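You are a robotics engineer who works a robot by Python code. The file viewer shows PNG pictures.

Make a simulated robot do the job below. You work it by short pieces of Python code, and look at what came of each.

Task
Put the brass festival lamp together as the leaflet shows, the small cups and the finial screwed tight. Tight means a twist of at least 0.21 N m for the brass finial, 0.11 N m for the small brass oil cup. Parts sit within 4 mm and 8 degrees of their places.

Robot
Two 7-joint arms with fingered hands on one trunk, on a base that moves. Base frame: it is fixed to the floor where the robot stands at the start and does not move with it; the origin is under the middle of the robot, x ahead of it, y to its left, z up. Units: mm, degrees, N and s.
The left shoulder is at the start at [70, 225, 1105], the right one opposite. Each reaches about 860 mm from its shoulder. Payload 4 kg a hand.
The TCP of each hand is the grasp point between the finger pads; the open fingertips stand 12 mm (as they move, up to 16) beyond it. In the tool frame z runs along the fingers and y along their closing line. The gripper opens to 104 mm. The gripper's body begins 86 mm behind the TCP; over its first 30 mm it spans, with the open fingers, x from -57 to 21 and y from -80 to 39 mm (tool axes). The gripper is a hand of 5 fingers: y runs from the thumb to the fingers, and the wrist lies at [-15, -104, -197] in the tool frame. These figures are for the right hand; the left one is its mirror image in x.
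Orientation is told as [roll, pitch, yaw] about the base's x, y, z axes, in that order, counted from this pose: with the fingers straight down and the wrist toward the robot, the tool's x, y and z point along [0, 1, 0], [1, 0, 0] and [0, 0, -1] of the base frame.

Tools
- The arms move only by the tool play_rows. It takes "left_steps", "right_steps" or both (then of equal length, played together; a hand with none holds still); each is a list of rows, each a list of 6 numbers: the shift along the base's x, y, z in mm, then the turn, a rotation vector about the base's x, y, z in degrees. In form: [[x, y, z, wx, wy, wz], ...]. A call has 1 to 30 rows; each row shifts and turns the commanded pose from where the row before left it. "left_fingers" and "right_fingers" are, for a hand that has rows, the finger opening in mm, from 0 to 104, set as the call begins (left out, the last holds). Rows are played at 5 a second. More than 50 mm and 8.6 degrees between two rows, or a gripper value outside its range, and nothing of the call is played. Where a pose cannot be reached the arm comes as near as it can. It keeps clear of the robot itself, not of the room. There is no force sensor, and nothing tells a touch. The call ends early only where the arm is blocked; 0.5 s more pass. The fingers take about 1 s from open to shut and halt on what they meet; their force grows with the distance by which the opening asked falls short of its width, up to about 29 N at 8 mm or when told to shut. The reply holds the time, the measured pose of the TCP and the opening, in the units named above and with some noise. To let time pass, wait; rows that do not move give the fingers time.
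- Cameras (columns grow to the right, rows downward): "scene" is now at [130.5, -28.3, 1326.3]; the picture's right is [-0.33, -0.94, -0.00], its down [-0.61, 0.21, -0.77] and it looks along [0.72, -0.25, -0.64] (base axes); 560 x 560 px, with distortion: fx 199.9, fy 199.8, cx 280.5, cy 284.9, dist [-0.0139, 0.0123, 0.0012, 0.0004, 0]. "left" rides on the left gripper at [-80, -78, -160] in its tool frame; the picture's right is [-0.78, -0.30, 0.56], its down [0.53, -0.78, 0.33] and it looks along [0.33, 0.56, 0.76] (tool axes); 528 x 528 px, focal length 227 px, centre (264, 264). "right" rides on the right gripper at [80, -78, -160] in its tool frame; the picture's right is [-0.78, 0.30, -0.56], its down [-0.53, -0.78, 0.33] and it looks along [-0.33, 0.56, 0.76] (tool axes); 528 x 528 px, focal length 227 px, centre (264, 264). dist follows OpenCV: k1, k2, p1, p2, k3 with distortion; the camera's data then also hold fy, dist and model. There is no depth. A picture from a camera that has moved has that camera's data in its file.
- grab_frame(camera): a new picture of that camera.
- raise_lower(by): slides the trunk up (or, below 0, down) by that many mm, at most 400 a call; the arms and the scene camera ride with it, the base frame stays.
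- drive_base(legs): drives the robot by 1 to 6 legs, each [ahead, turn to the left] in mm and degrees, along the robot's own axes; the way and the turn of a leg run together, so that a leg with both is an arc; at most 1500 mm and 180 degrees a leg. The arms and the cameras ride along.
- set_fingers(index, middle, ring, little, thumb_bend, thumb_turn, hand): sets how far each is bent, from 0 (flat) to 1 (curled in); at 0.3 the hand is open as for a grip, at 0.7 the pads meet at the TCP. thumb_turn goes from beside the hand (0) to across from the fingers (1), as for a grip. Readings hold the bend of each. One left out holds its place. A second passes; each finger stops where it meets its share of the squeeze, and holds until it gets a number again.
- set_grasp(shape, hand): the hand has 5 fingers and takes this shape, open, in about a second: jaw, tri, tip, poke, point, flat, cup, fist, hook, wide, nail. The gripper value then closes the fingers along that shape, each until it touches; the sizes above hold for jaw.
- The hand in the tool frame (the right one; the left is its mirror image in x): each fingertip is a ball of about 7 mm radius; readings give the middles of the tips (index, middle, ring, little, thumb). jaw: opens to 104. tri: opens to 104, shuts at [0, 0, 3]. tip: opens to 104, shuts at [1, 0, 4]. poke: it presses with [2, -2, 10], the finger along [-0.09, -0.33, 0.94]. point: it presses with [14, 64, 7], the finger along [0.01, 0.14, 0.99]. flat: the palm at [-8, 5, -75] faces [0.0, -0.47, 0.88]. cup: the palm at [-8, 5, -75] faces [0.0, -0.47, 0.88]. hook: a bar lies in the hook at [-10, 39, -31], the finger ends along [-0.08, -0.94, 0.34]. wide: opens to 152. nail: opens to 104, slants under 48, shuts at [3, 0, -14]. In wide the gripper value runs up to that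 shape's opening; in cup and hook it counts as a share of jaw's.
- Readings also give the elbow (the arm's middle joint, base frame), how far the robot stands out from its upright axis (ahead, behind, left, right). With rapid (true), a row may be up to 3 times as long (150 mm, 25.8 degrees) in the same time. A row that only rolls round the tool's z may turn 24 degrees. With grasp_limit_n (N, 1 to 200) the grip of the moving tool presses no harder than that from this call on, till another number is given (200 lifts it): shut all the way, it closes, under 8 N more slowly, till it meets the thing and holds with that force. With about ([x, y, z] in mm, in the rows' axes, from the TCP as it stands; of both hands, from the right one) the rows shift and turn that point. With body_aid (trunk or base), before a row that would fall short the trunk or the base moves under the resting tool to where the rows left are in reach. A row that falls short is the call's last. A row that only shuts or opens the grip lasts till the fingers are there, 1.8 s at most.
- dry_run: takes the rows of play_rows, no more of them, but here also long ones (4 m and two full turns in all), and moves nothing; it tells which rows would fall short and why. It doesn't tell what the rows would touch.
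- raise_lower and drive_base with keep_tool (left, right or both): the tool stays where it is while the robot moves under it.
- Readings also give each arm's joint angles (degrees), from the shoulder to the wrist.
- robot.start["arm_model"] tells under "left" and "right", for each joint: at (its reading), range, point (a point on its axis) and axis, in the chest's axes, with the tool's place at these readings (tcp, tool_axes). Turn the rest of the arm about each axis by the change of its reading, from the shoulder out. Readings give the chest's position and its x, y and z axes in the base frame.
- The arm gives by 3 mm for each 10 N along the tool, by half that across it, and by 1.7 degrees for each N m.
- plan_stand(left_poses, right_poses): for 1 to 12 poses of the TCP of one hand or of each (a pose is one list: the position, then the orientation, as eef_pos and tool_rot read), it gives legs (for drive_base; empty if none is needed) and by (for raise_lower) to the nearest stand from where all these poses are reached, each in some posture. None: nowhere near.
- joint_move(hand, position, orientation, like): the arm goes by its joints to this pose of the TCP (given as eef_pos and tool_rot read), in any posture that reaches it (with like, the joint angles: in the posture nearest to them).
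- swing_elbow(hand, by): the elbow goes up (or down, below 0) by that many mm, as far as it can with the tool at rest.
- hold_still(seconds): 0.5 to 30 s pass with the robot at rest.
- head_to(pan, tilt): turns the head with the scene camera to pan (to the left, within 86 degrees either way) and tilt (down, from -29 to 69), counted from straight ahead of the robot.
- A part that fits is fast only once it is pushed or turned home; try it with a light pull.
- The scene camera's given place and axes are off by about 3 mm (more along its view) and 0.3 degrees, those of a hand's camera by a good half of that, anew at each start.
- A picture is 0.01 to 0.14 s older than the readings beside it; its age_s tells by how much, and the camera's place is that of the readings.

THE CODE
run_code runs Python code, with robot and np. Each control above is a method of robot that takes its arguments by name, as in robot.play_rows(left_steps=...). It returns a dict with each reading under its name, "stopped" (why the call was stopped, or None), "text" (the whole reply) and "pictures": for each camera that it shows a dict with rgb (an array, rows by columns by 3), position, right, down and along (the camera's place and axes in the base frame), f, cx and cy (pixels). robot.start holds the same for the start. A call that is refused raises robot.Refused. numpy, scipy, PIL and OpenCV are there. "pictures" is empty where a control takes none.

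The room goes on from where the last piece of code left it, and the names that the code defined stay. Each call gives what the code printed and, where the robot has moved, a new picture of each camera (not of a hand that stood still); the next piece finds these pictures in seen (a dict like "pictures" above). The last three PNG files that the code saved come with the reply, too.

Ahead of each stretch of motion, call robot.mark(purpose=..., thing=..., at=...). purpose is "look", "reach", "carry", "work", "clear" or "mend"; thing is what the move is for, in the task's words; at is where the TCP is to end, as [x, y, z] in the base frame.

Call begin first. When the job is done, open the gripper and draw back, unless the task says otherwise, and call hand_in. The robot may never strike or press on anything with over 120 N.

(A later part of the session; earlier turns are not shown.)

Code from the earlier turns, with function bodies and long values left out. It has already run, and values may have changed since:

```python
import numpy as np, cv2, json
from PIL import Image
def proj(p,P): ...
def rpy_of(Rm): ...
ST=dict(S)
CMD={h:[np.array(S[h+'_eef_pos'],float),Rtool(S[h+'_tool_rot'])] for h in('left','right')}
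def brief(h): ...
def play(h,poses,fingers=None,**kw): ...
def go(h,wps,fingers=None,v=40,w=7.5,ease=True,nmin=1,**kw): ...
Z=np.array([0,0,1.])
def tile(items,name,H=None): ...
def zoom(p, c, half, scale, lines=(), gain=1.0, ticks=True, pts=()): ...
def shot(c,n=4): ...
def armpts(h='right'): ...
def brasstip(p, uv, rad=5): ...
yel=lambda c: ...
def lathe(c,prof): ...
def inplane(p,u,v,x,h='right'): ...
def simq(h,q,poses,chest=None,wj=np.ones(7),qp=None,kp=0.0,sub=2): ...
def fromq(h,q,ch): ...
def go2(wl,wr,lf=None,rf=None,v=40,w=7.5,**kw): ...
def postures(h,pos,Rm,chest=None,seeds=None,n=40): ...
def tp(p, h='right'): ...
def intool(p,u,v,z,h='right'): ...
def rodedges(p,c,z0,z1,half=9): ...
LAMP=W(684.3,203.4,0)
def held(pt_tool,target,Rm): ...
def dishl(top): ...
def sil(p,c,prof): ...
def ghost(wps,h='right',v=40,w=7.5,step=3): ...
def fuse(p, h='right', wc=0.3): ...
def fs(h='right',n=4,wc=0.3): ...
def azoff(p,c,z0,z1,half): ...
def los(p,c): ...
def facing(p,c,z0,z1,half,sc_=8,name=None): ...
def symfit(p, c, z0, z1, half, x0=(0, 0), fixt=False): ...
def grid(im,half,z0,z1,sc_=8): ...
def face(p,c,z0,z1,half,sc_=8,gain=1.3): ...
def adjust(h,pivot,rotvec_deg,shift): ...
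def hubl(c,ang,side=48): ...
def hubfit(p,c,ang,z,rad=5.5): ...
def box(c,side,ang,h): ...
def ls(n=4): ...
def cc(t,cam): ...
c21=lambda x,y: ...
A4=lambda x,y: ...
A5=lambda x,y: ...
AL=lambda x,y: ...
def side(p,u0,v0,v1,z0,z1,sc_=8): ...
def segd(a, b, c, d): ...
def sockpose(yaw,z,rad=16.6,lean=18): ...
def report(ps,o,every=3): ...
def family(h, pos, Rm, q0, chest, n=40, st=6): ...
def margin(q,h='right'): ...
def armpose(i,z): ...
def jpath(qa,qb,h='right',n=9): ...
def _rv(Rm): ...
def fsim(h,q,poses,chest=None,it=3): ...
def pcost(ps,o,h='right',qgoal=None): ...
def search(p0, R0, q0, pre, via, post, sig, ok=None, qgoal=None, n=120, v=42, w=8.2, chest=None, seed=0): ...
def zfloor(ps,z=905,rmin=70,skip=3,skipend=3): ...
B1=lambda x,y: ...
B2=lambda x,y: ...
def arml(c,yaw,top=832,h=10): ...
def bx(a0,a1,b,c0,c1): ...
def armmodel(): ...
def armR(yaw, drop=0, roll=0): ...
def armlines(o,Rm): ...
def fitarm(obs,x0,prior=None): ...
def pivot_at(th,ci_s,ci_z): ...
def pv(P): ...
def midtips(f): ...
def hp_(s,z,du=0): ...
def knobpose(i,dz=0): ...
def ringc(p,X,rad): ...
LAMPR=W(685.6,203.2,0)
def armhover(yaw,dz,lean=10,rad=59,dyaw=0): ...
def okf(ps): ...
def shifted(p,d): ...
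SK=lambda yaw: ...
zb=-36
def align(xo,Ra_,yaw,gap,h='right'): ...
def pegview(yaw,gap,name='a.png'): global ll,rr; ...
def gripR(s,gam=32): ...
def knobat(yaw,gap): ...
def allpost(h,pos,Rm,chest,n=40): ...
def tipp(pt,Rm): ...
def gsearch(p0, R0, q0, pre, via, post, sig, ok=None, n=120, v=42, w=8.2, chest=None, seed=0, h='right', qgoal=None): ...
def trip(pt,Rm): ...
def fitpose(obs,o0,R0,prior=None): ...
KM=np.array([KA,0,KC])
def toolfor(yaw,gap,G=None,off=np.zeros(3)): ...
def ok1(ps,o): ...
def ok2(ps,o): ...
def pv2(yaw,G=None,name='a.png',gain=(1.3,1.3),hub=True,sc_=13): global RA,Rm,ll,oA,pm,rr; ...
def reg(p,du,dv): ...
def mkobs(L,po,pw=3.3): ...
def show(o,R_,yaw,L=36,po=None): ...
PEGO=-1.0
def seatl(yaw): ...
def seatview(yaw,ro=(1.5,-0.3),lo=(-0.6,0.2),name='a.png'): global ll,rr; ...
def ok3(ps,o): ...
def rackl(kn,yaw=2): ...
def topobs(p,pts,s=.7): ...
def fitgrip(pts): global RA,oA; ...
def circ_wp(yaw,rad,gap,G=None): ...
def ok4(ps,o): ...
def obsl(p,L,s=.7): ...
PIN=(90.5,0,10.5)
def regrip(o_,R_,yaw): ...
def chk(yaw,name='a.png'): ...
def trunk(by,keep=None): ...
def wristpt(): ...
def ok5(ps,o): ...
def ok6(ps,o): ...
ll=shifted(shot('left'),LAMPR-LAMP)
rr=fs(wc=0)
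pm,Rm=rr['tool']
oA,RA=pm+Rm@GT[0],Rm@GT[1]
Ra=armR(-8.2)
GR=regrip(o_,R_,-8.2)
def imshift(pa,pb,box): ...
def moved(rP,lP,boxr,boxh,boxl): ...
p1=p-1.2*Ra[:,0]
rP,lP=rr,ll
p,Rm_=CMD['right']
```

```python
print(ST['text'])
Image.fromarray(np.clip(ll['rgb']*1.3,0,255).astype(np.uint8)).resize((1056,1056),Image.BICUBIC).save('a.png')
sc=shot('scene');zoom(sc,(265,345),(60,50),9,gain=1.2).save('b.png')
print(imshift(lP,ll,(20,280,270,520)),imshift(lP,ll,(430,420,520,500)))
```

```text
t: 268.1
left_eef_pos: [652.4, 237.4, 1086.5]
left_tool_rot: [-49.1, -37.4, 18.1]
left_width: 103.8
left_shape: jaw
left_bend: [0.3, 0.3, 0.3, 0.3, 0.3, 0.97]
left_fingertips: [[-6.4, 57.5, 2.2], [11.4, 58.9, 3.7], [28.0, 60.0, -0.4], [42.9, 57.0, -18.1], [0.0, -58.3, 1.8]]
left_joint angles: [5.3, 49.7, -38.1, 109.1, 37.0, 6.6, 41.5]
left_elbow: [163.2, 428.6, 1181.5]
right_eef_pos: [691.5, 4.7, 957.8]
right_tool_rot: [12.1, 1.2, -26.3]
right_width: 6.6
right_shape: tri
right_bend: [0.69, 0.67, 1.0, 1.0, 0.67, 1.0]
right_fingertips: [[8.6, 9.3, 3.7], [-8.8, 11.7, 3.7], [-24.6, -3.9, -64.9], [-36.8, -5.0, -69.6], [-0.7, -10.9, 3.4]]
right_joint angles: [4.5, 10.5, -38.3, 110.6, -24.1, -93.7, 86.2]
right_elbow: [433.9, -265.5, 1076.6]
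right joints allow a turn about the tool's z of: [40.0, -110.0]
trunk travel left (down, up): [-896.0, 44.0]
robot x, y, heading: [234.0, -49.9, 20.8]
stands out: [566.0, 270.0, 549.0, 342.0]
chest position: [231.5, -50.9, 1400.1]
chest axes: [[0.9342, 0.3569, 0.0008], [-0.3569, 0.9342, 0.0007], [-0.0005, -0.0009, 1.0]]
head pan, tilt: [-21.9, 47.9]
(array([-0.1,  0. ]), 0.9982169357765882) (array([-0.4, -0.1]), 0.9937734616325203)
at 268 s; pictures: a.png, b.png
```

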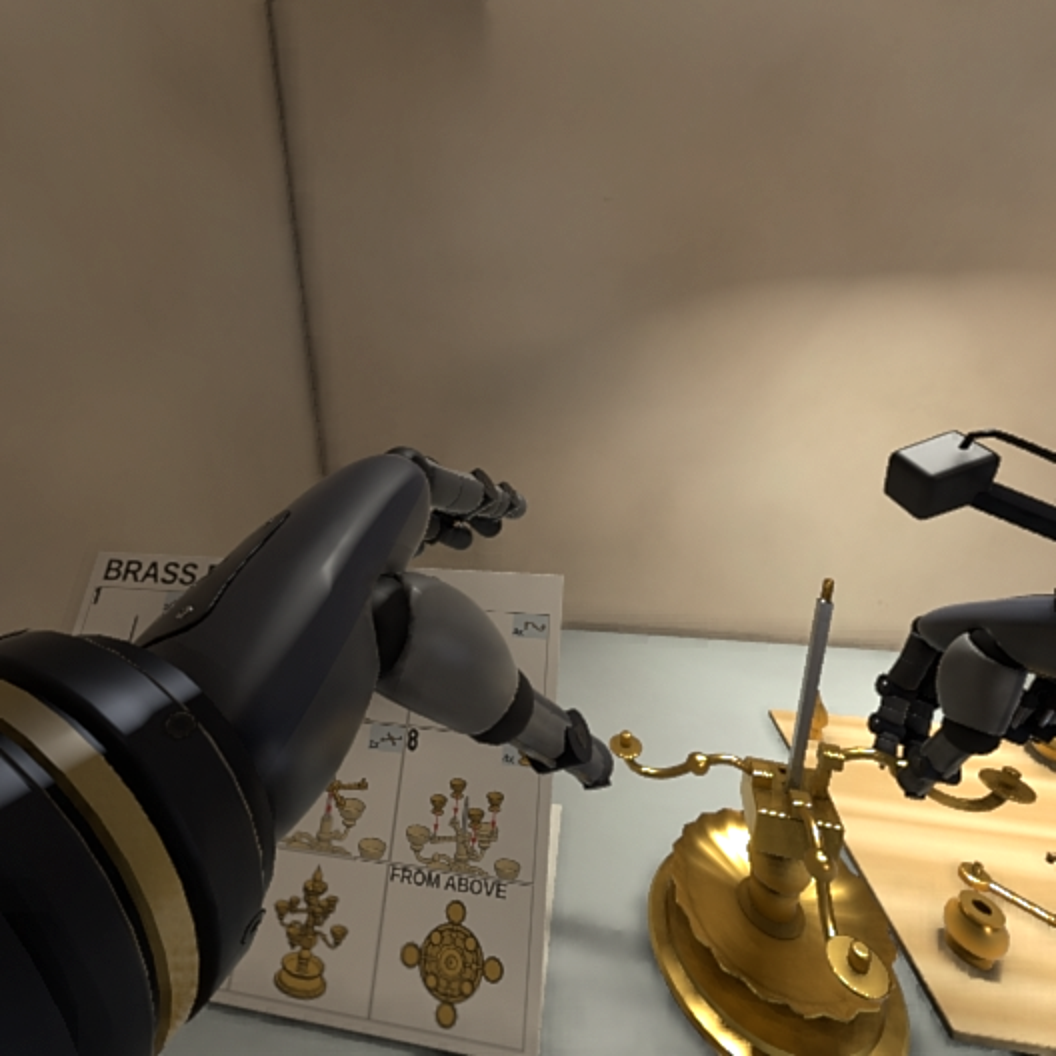

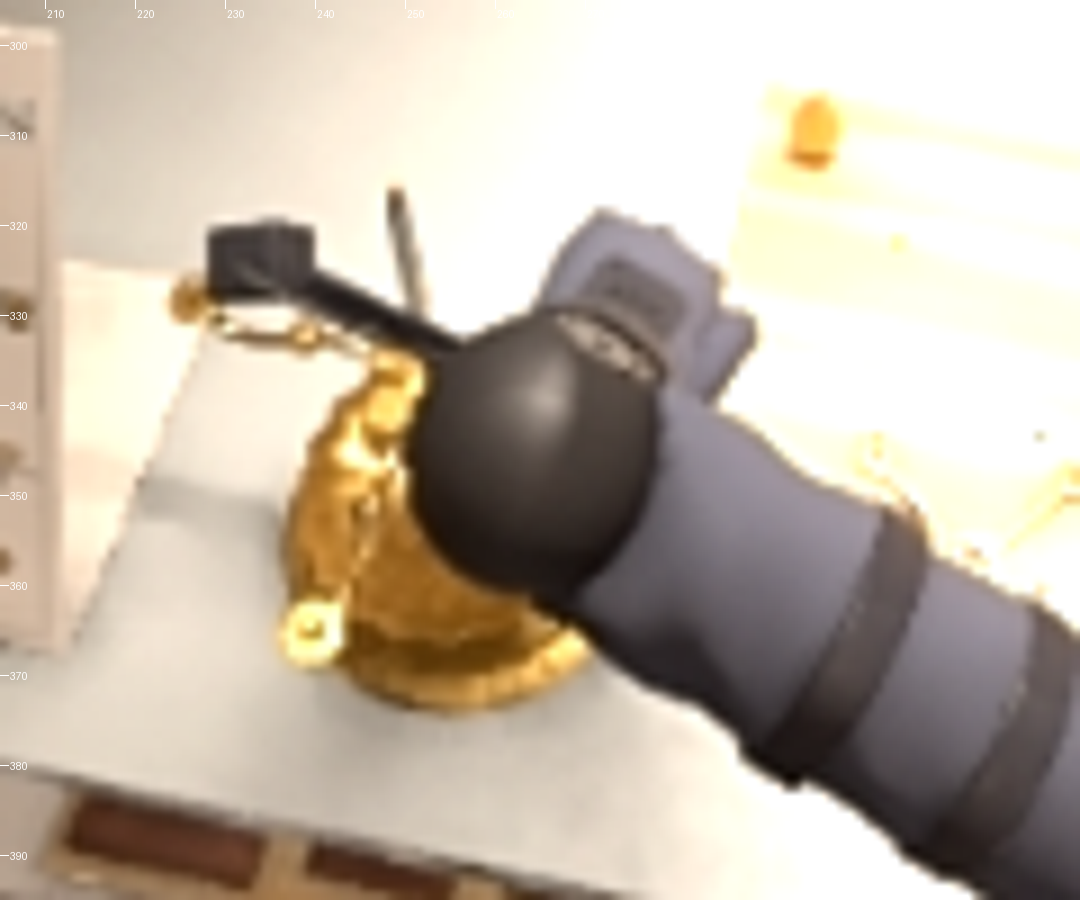

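```python
pv2(-8.2)
print(pm,rpy_of(Rm),CMD['right'][0],rpy_of(CMD['right'][1]))
show(oA,RA,-8.2)
sc=shot('scene')
tile([rr['rgb'],ll['rgb'],sc['rgb']],'c.png')
```

```text
[691.5   5.5 957.1] [ 12.1   1.2 -26.3] [691.6   7.9 956.2] [ 12.4   1.3 -26.1]
tip in socket frame (a,b,z) [-1.4 -0.3 -2.4] rot err about a,b,z [ 0.3 -0.1 -0.1]
at 268 s; pictures: a.png, b.png, c.png
```

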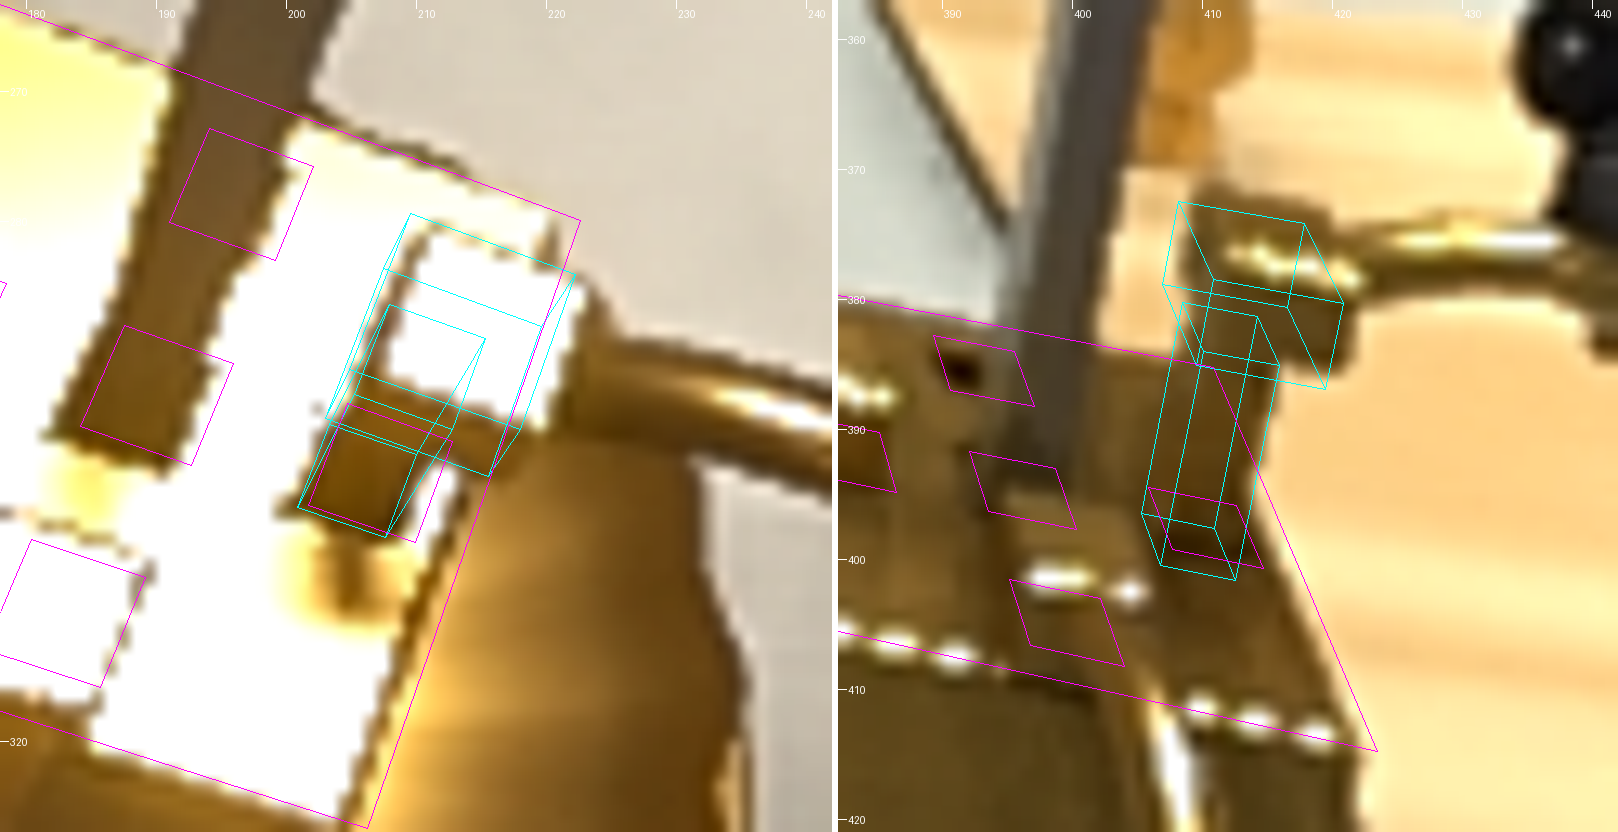

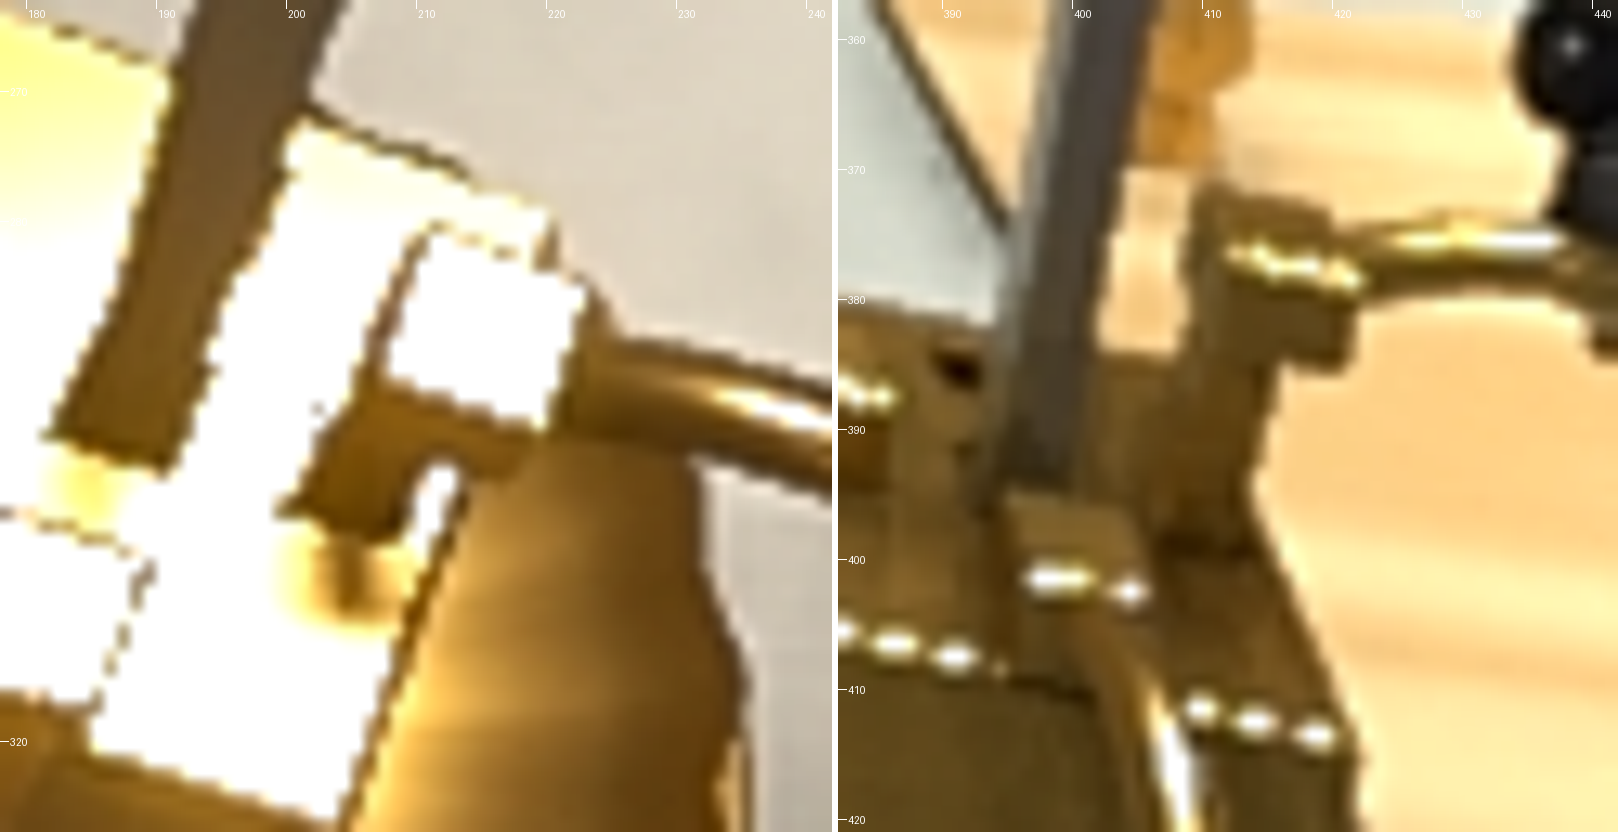

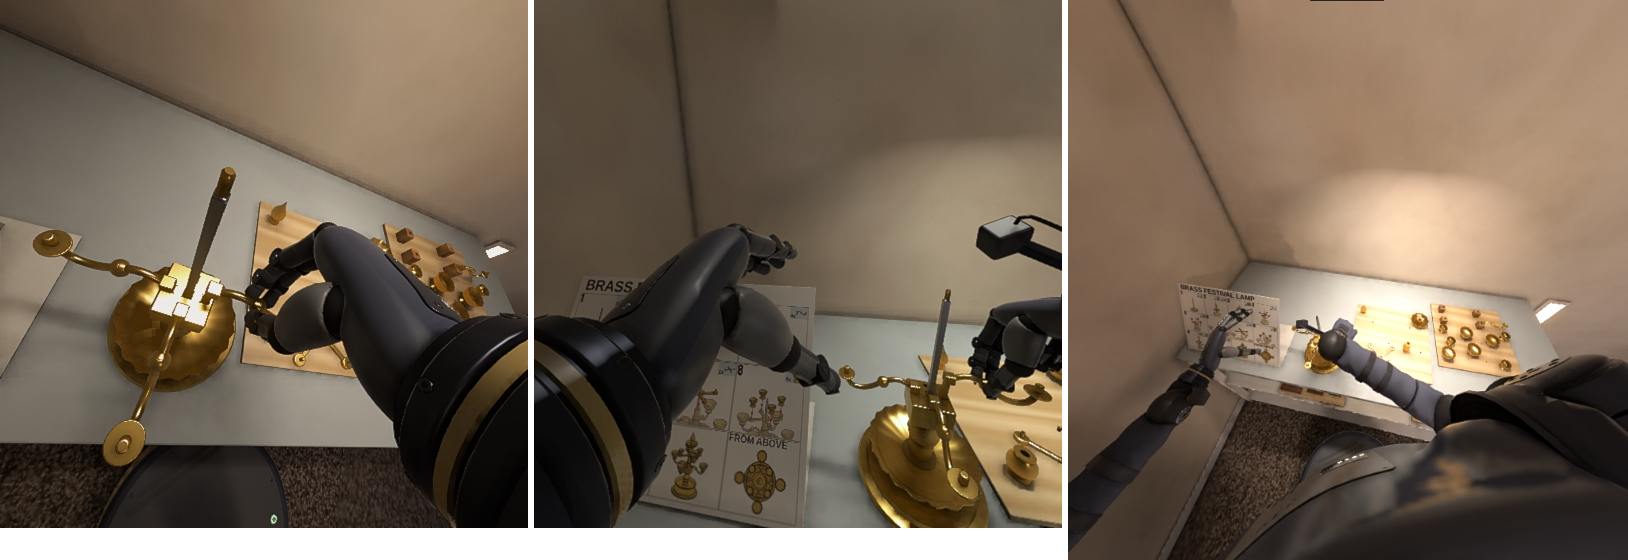

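```python
rr=fs(n=8);ll=shifted(shot('left',8),LAMPR-LAMP)
tile([zoom(rr,(203,296),(22,18),20,gain=1.0),zoom(ll,(408,392),(16,18),20,gain=2.2)],'a.png')
print(rr['position'],SK(-8.2));Ra=armR(-8.2)
for nm,p in(('r',rr),('l',ll)):
    c=SK(-8.2);print(nm,proj(p,c),[ (proj(p,c+Ra[:,i])-proj(p,c)).round(2) for i in range(3)])
```

```text
[ 643.8   78.8 1133.1] [707.   43.1 924. ]
r [207.4 299.4] [array([1. , 0.4]), array([ 0.4, -1. ]), array([ 0.2, -0.3])]
l [410.3 397.6] [array([0.9, 0.2]), array([-0.2, -0.6]), array([ 0.1, -0.6])]
at 268 s; pictures: a.png
```

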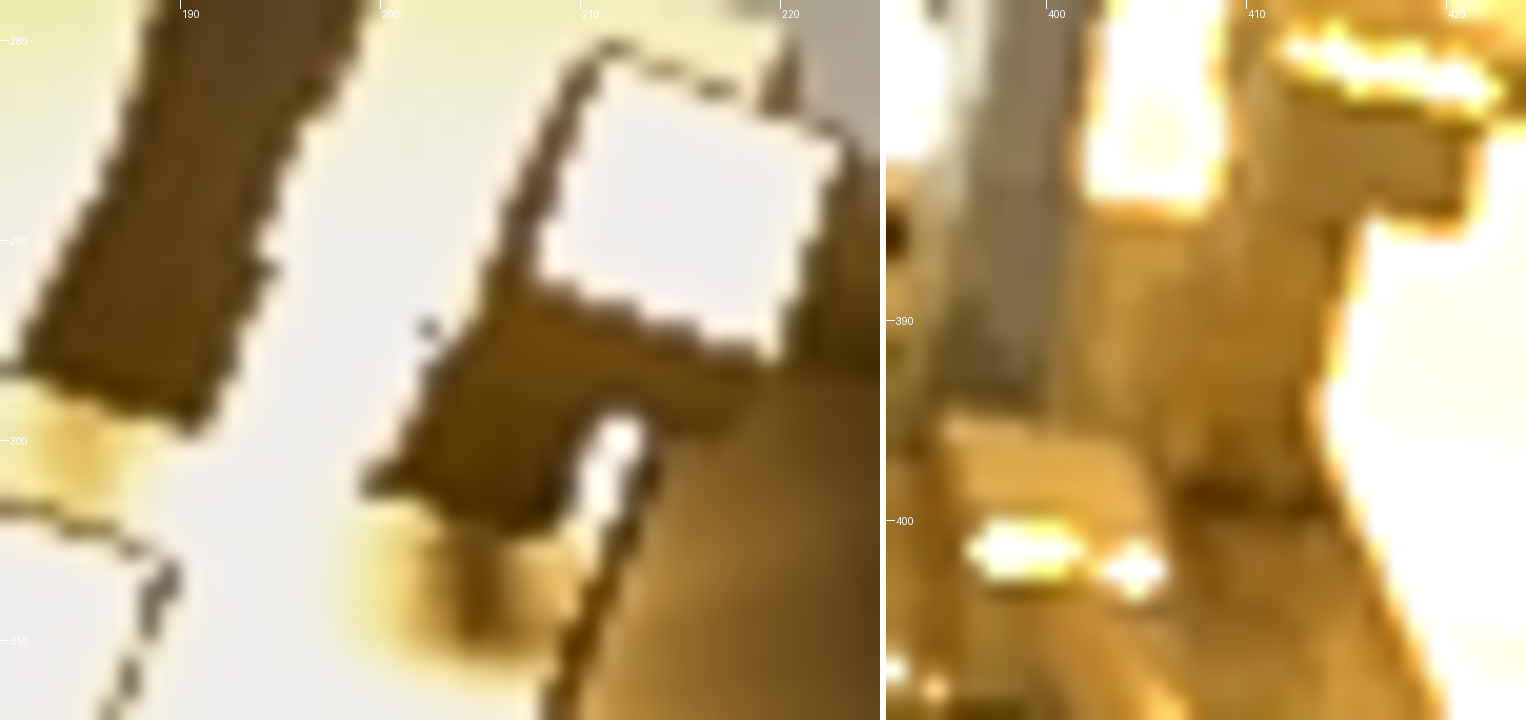

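```python
robot.mark(purpose='work',thing='third S-arm into the right socket',at=[691.5,5.5,933])
rP,lP=rr,ll
trunk(-3)
pv2(-8.2,gain=(1,1.5))
show(oA,RA,-8.2)
```

```text
trunk 1400.1 -> 1397.6 None
right t 268.9 pos [691.6, 4.9, 953.8] rot [12.2, 1.2, -26.3] w 6.7 q [4.6, 10.8, -38.5, 110.8, -23.9, -94.0, 86.5] err [-0.  -3.   0.6] [-0.3  0.  -0.2] stopped None
tip in socket frame (a,b,z) [-1.1 -0.3 -5.4] rot err about a,b,z [ 0.3 -0.1 -0.1]
at 269 s; pictures: scene, a.png, b.png
```

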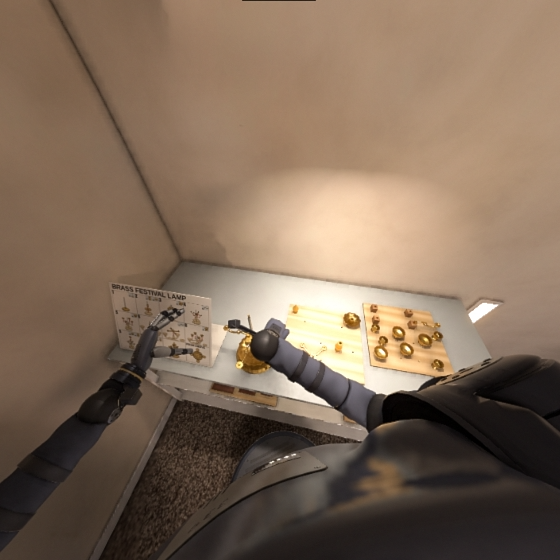

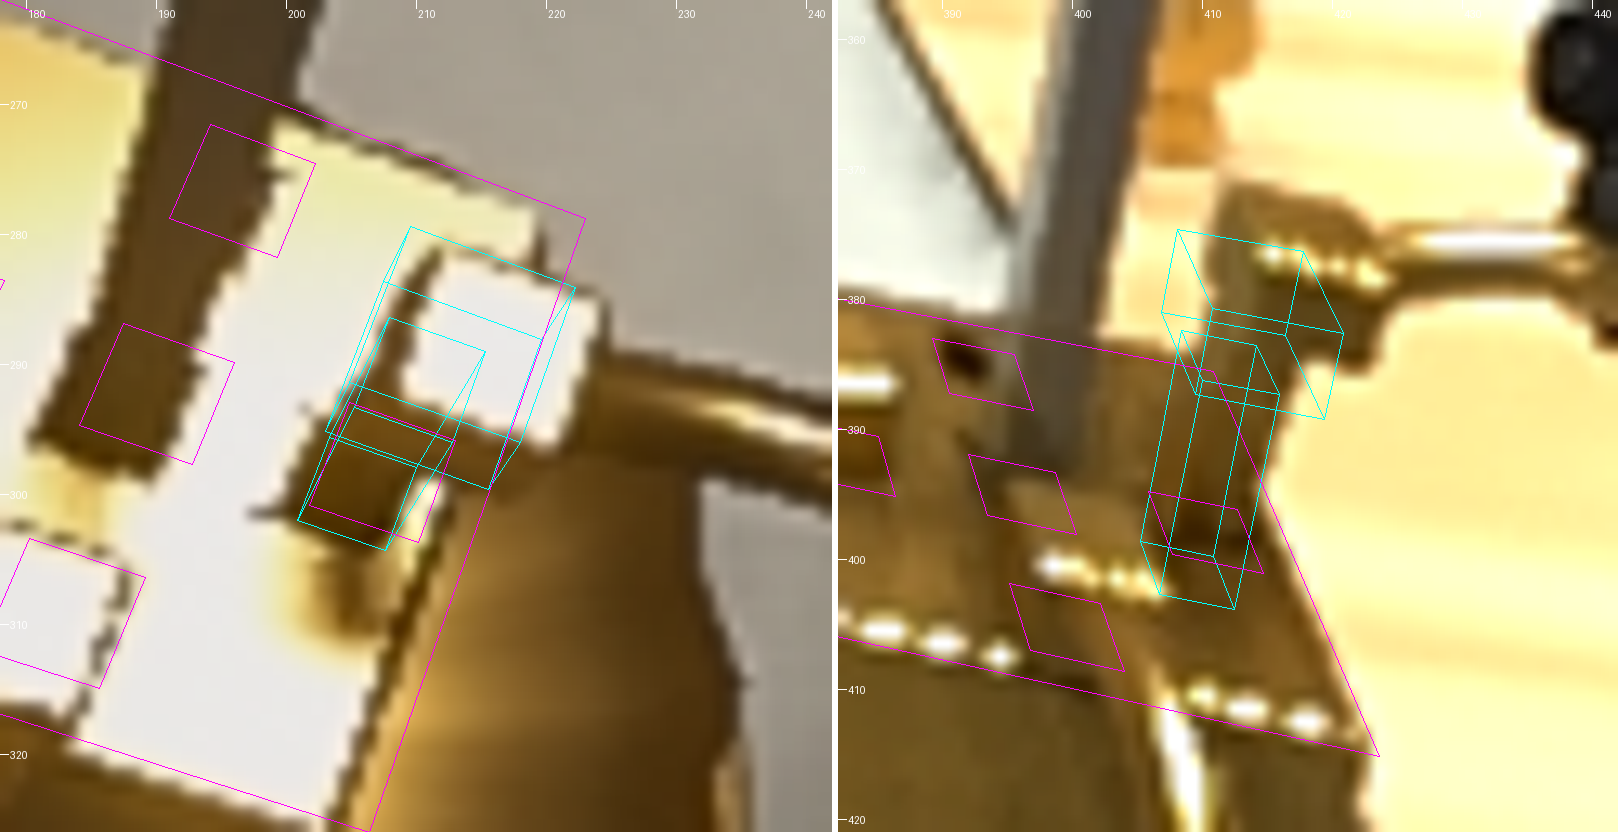

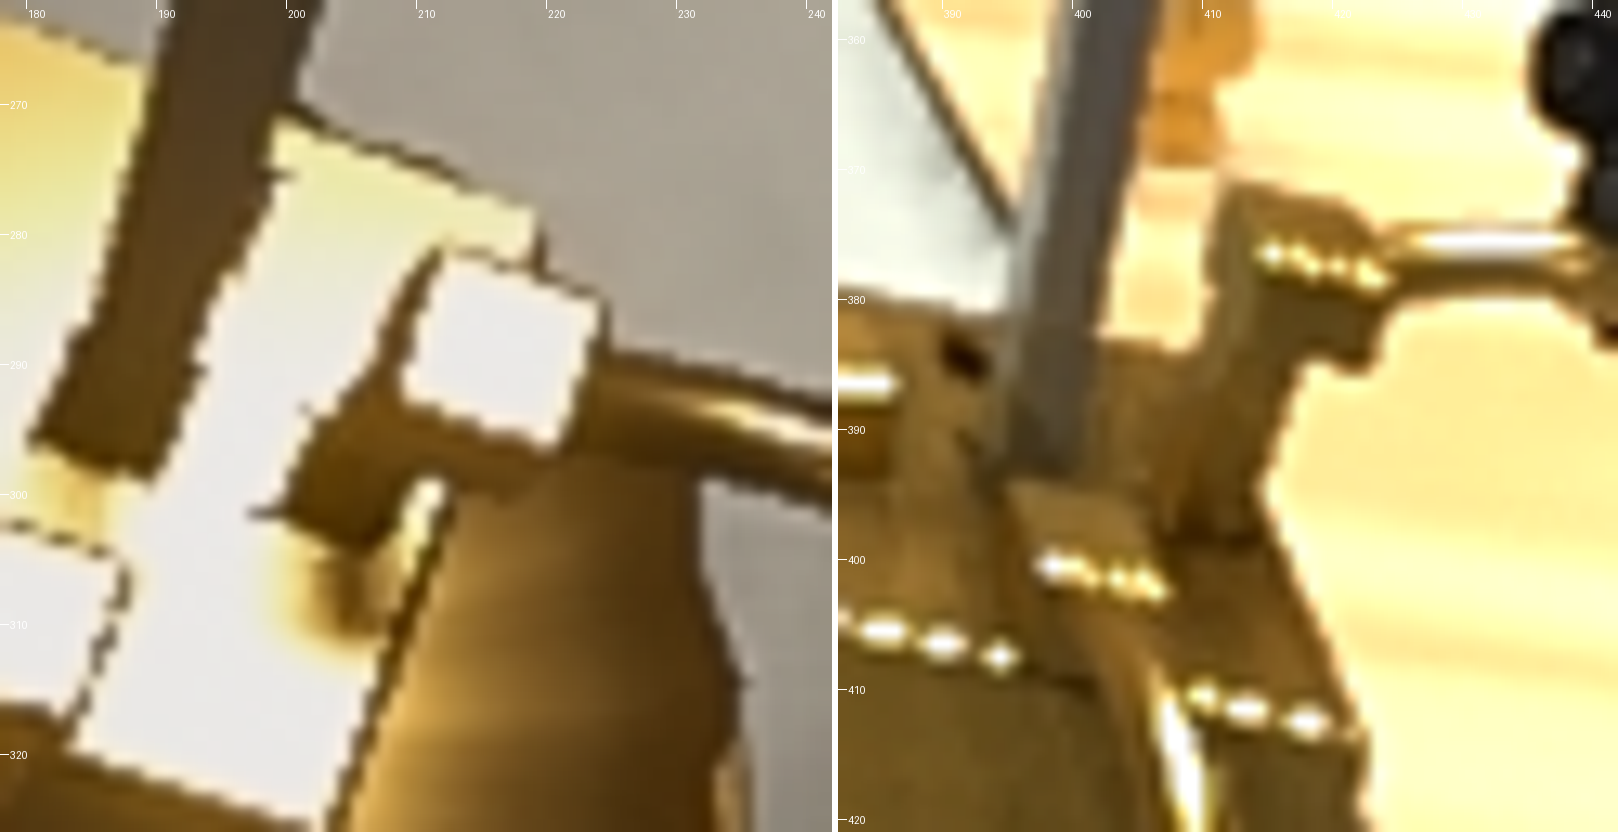

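```python
print(zb,PEGO,KM,PIN,GR)
tile([zoom(rr,(215,292),(40,32),10,gain=1.0),zoom(ll,(455,385),(70,40),7,gain=1.3)],'a.png')
```

```text
-36 -1.0 [40.2  0.  -3.7] (90.5, 0, 10.5) (array([40.2, -3.3,  8.1]), array([[-1. ,  0.1,  0.2],
       [ 0.1,  1. , -0. ],
       [-0.2, -0. , -1. ]]))
at 269 s; pictures: a.png
```

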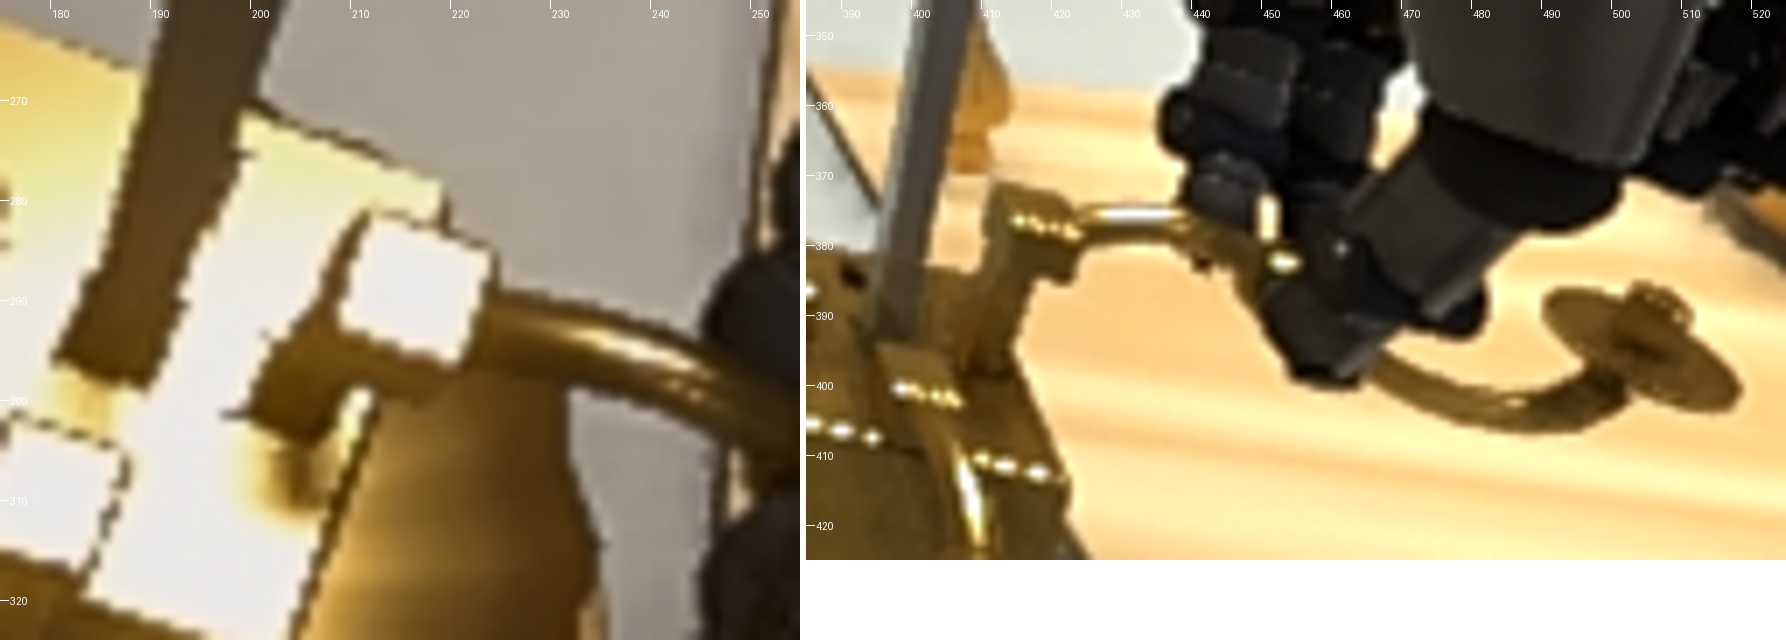

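```python
r2=reg(rr,-3.5,0.0);l2=reg(ll,-0.6,-1.0)
ob=topobs(r2,[(211.8,280.7),(224.3,285.2),(208.7,292.7),(220.8,296.8),(199.8,301.8),(206.3,304.4),(256.5,306)])
ob+=obsl(l2,[(PIN,507,388),((-5.5,5.5,0),411.5,371.3),((5.5,-5.5,0),424,378.5),((5.5,-5.5,-10),422.7,385.7),((-5.5,-5.5,0),414.2,376.3)])
o_,R_,e=fitpose(ob,oA,RA);print(e.round(1));show(o_,R_,-8.2);chk(-8.2)
print('knob',(o_+R_@KM).round(1),'tcp',pm, 'knob in socket frame',Ra.T@(o_+R_@KM-SK(-8.2)))
```

```text
[-0.3 -1.5 -0.1 -1.1 -1.7 -1.  -0.3 -0.1 -1.4  0.2 -0.8 -0.2  2.4 -0.8  0.9  0.   0.5 -0.1  1.5  1.7  0.1  0.8  1.3  1.5]
tip in socket frame (a,b,z) [-0.2 -1.4 -0.3] rot err about a,b,z [-0.3  5.1  1.9]
knob [692.2   2.  952.3] tcp [691.4   5.1 954. ] knob in socket frame [43.7  0.2 28.3]
at 269 s; pictures: a.png
```

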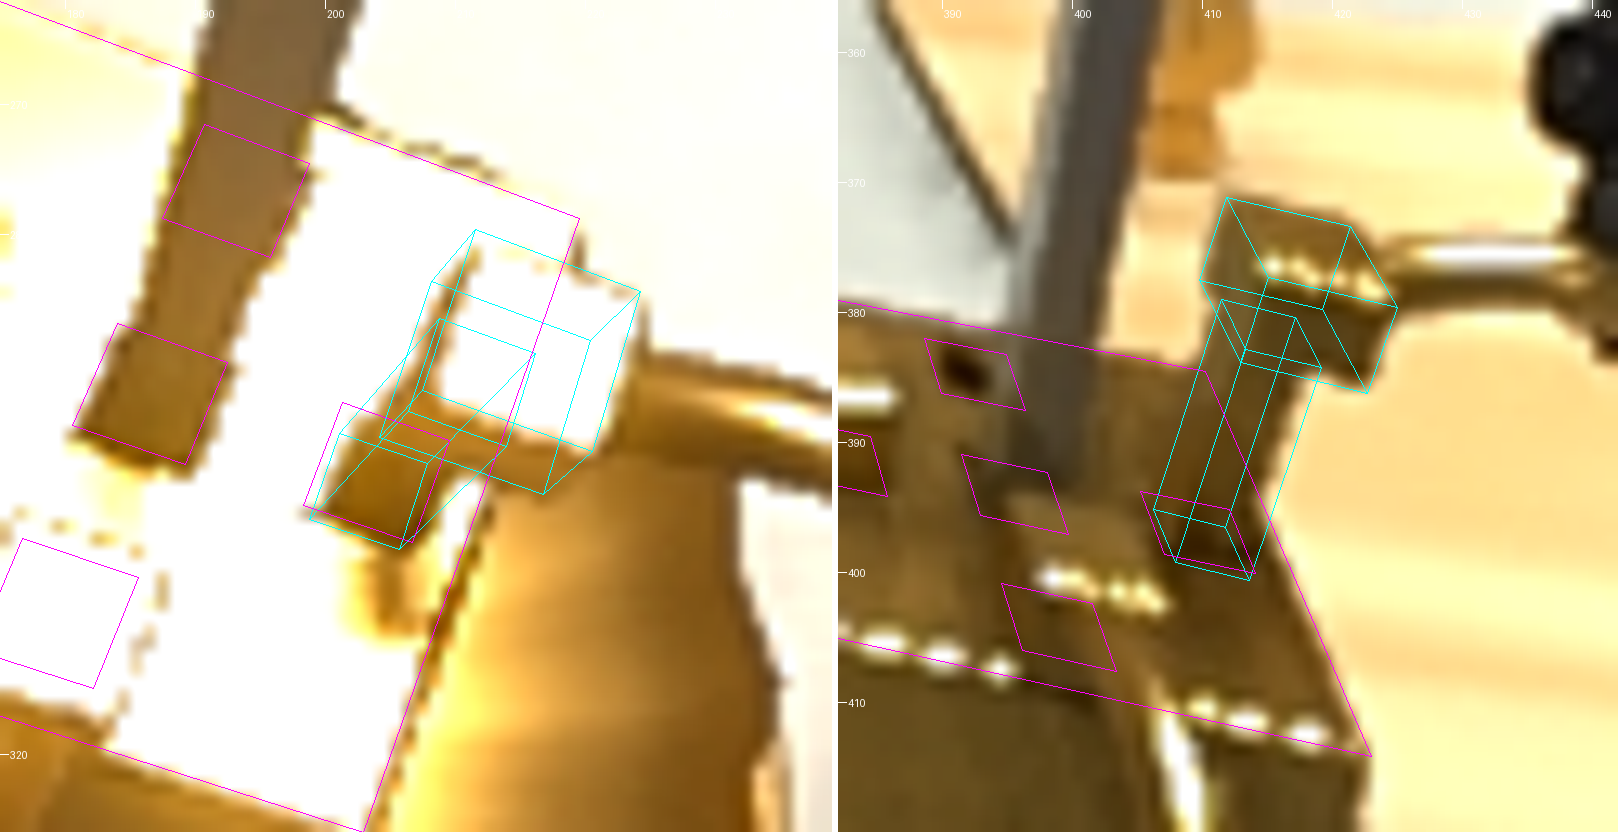

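```python
kn=CMD['right'][0]+CMD['right'][1]@np.array([0,0,3.])
tgt=adjust('right',kn,-2.0*Ra[:,1],2.6*Ra[:,0]+2.0*Z)
rP,lP=rr,ll
go('right',[tgt],v=1.2,w=1,nmin=3)
pv2(-8.2,gain=(1,1.5))
show(oA,RA,-8.2)
```

```text
right t 269.8 pos [690.1, 4.8, 955.6] rot [10.6, 0.8, -26.4] w 6.4 q [5.3, 10.3, -38.9, 110.3, -24.4, -95.6, 85.6] err [-0.7 -0.8  0.4] [ 0.  -0.3 -0.2] stopped None
tip in socket frame (a,b,z) [ 0.9 -1.1 -4.8] rot err about a,b,z [ 0.4 -1.8 -0.2]
at 270 s; pictures: scene, a.png, b.png
```

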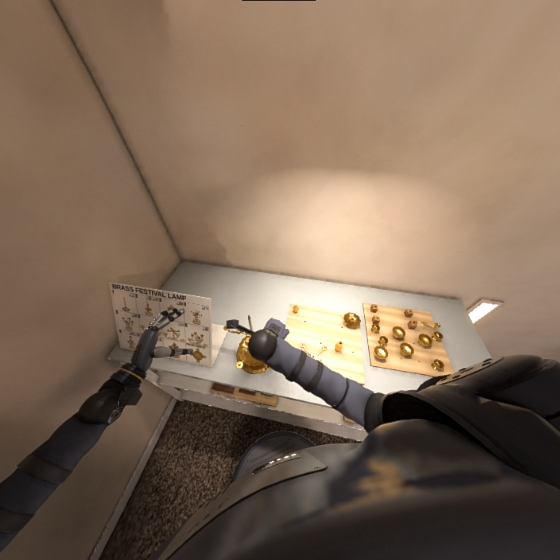

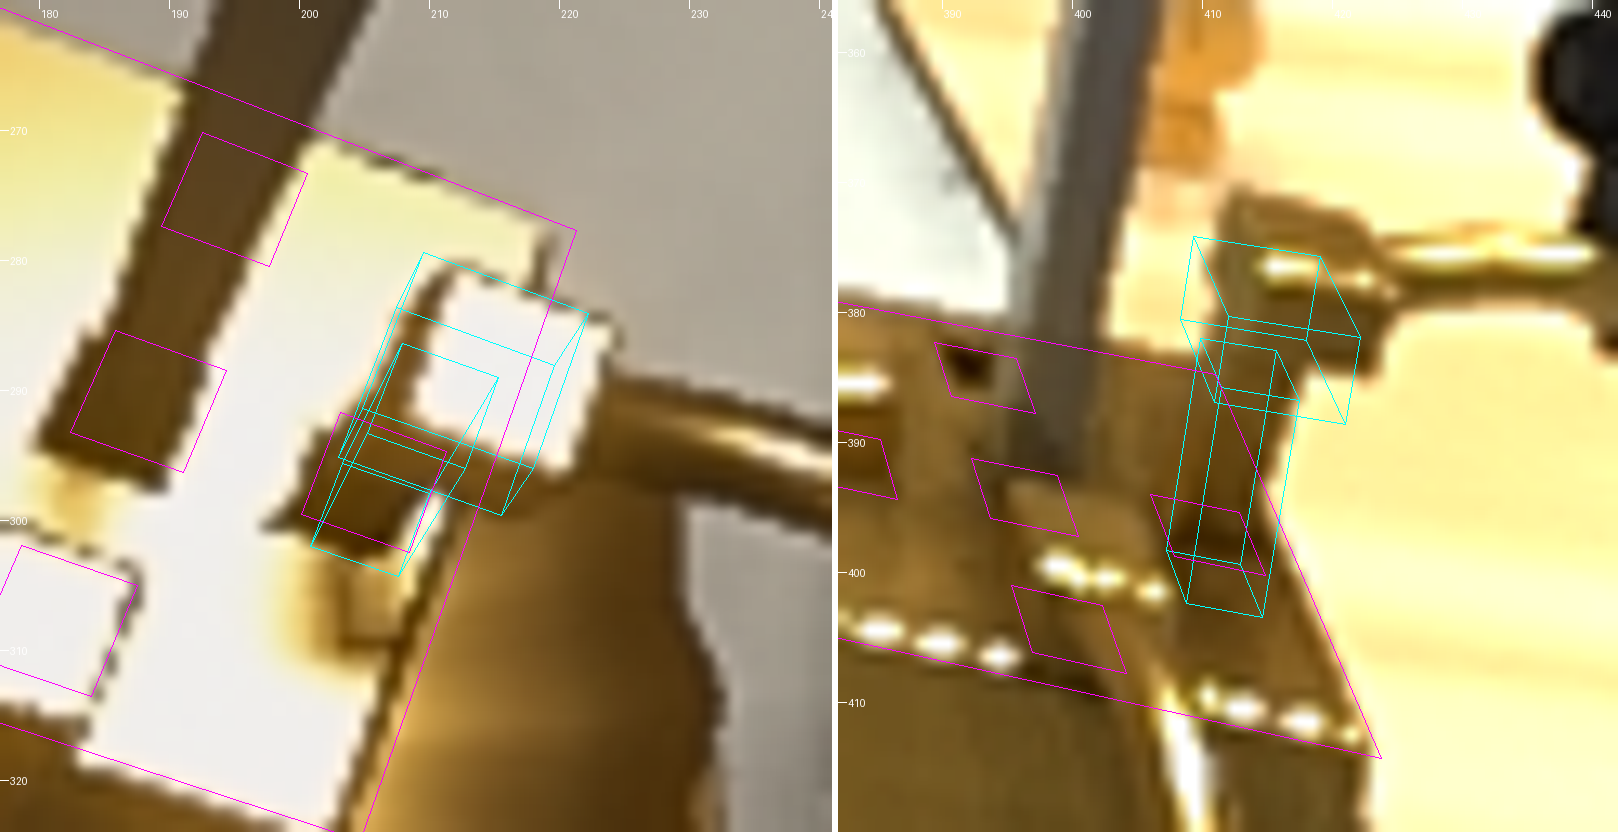

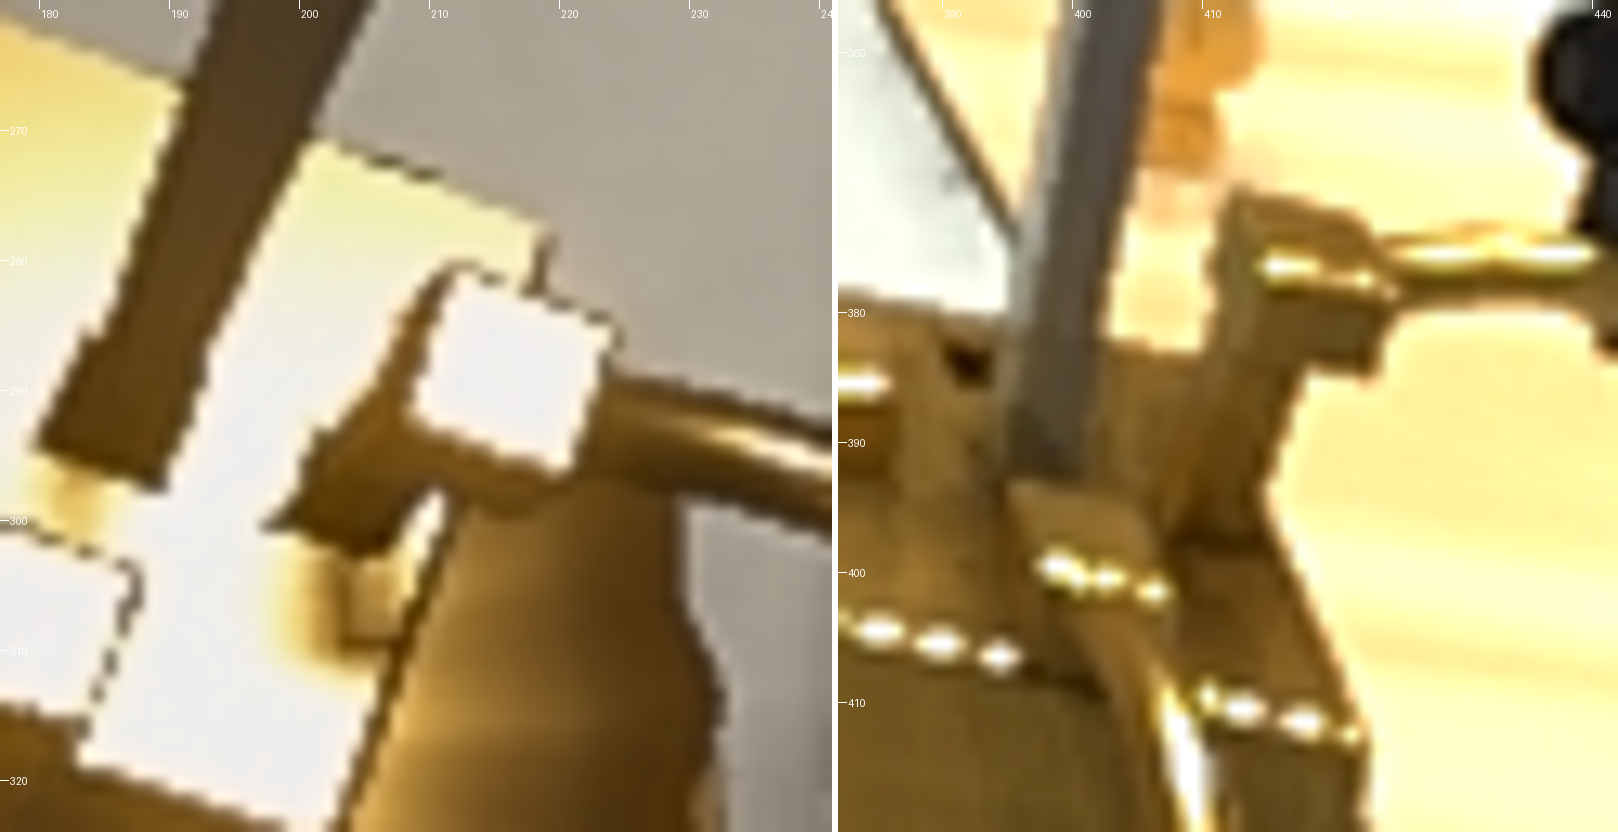

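```python
tgt=adjust('right',SK(-8.2),-4.0*Ra[:,1],0.0*Z+0.3*Ra[:,1])
rP,lP=rr,ll
go('right',[tgt],v=1.2,w=1,nmin=4)
pv2(-8.2,gain=(1,1.5))
show(oA,RA,-8.2)
```

```text
right t 271.2 pos [690.9, 6.9, 960.0] rot [6.5, 0.8, -26.3] w 6.3 q [7.7, 8.5, -39.5, 108.5, -24.7, -99.9, 82.8] err [-0.9 -0.7  2.1] [ 0.1  0.1 -0.1] stopped None
tip in socket frame (a,b,z) [ 1.1 -0.9 -3.8] rot err about a,b,z [ 0.1 -5.8 -0. ]
at 271 s; pictures: scene, right, a.png, b.png
```

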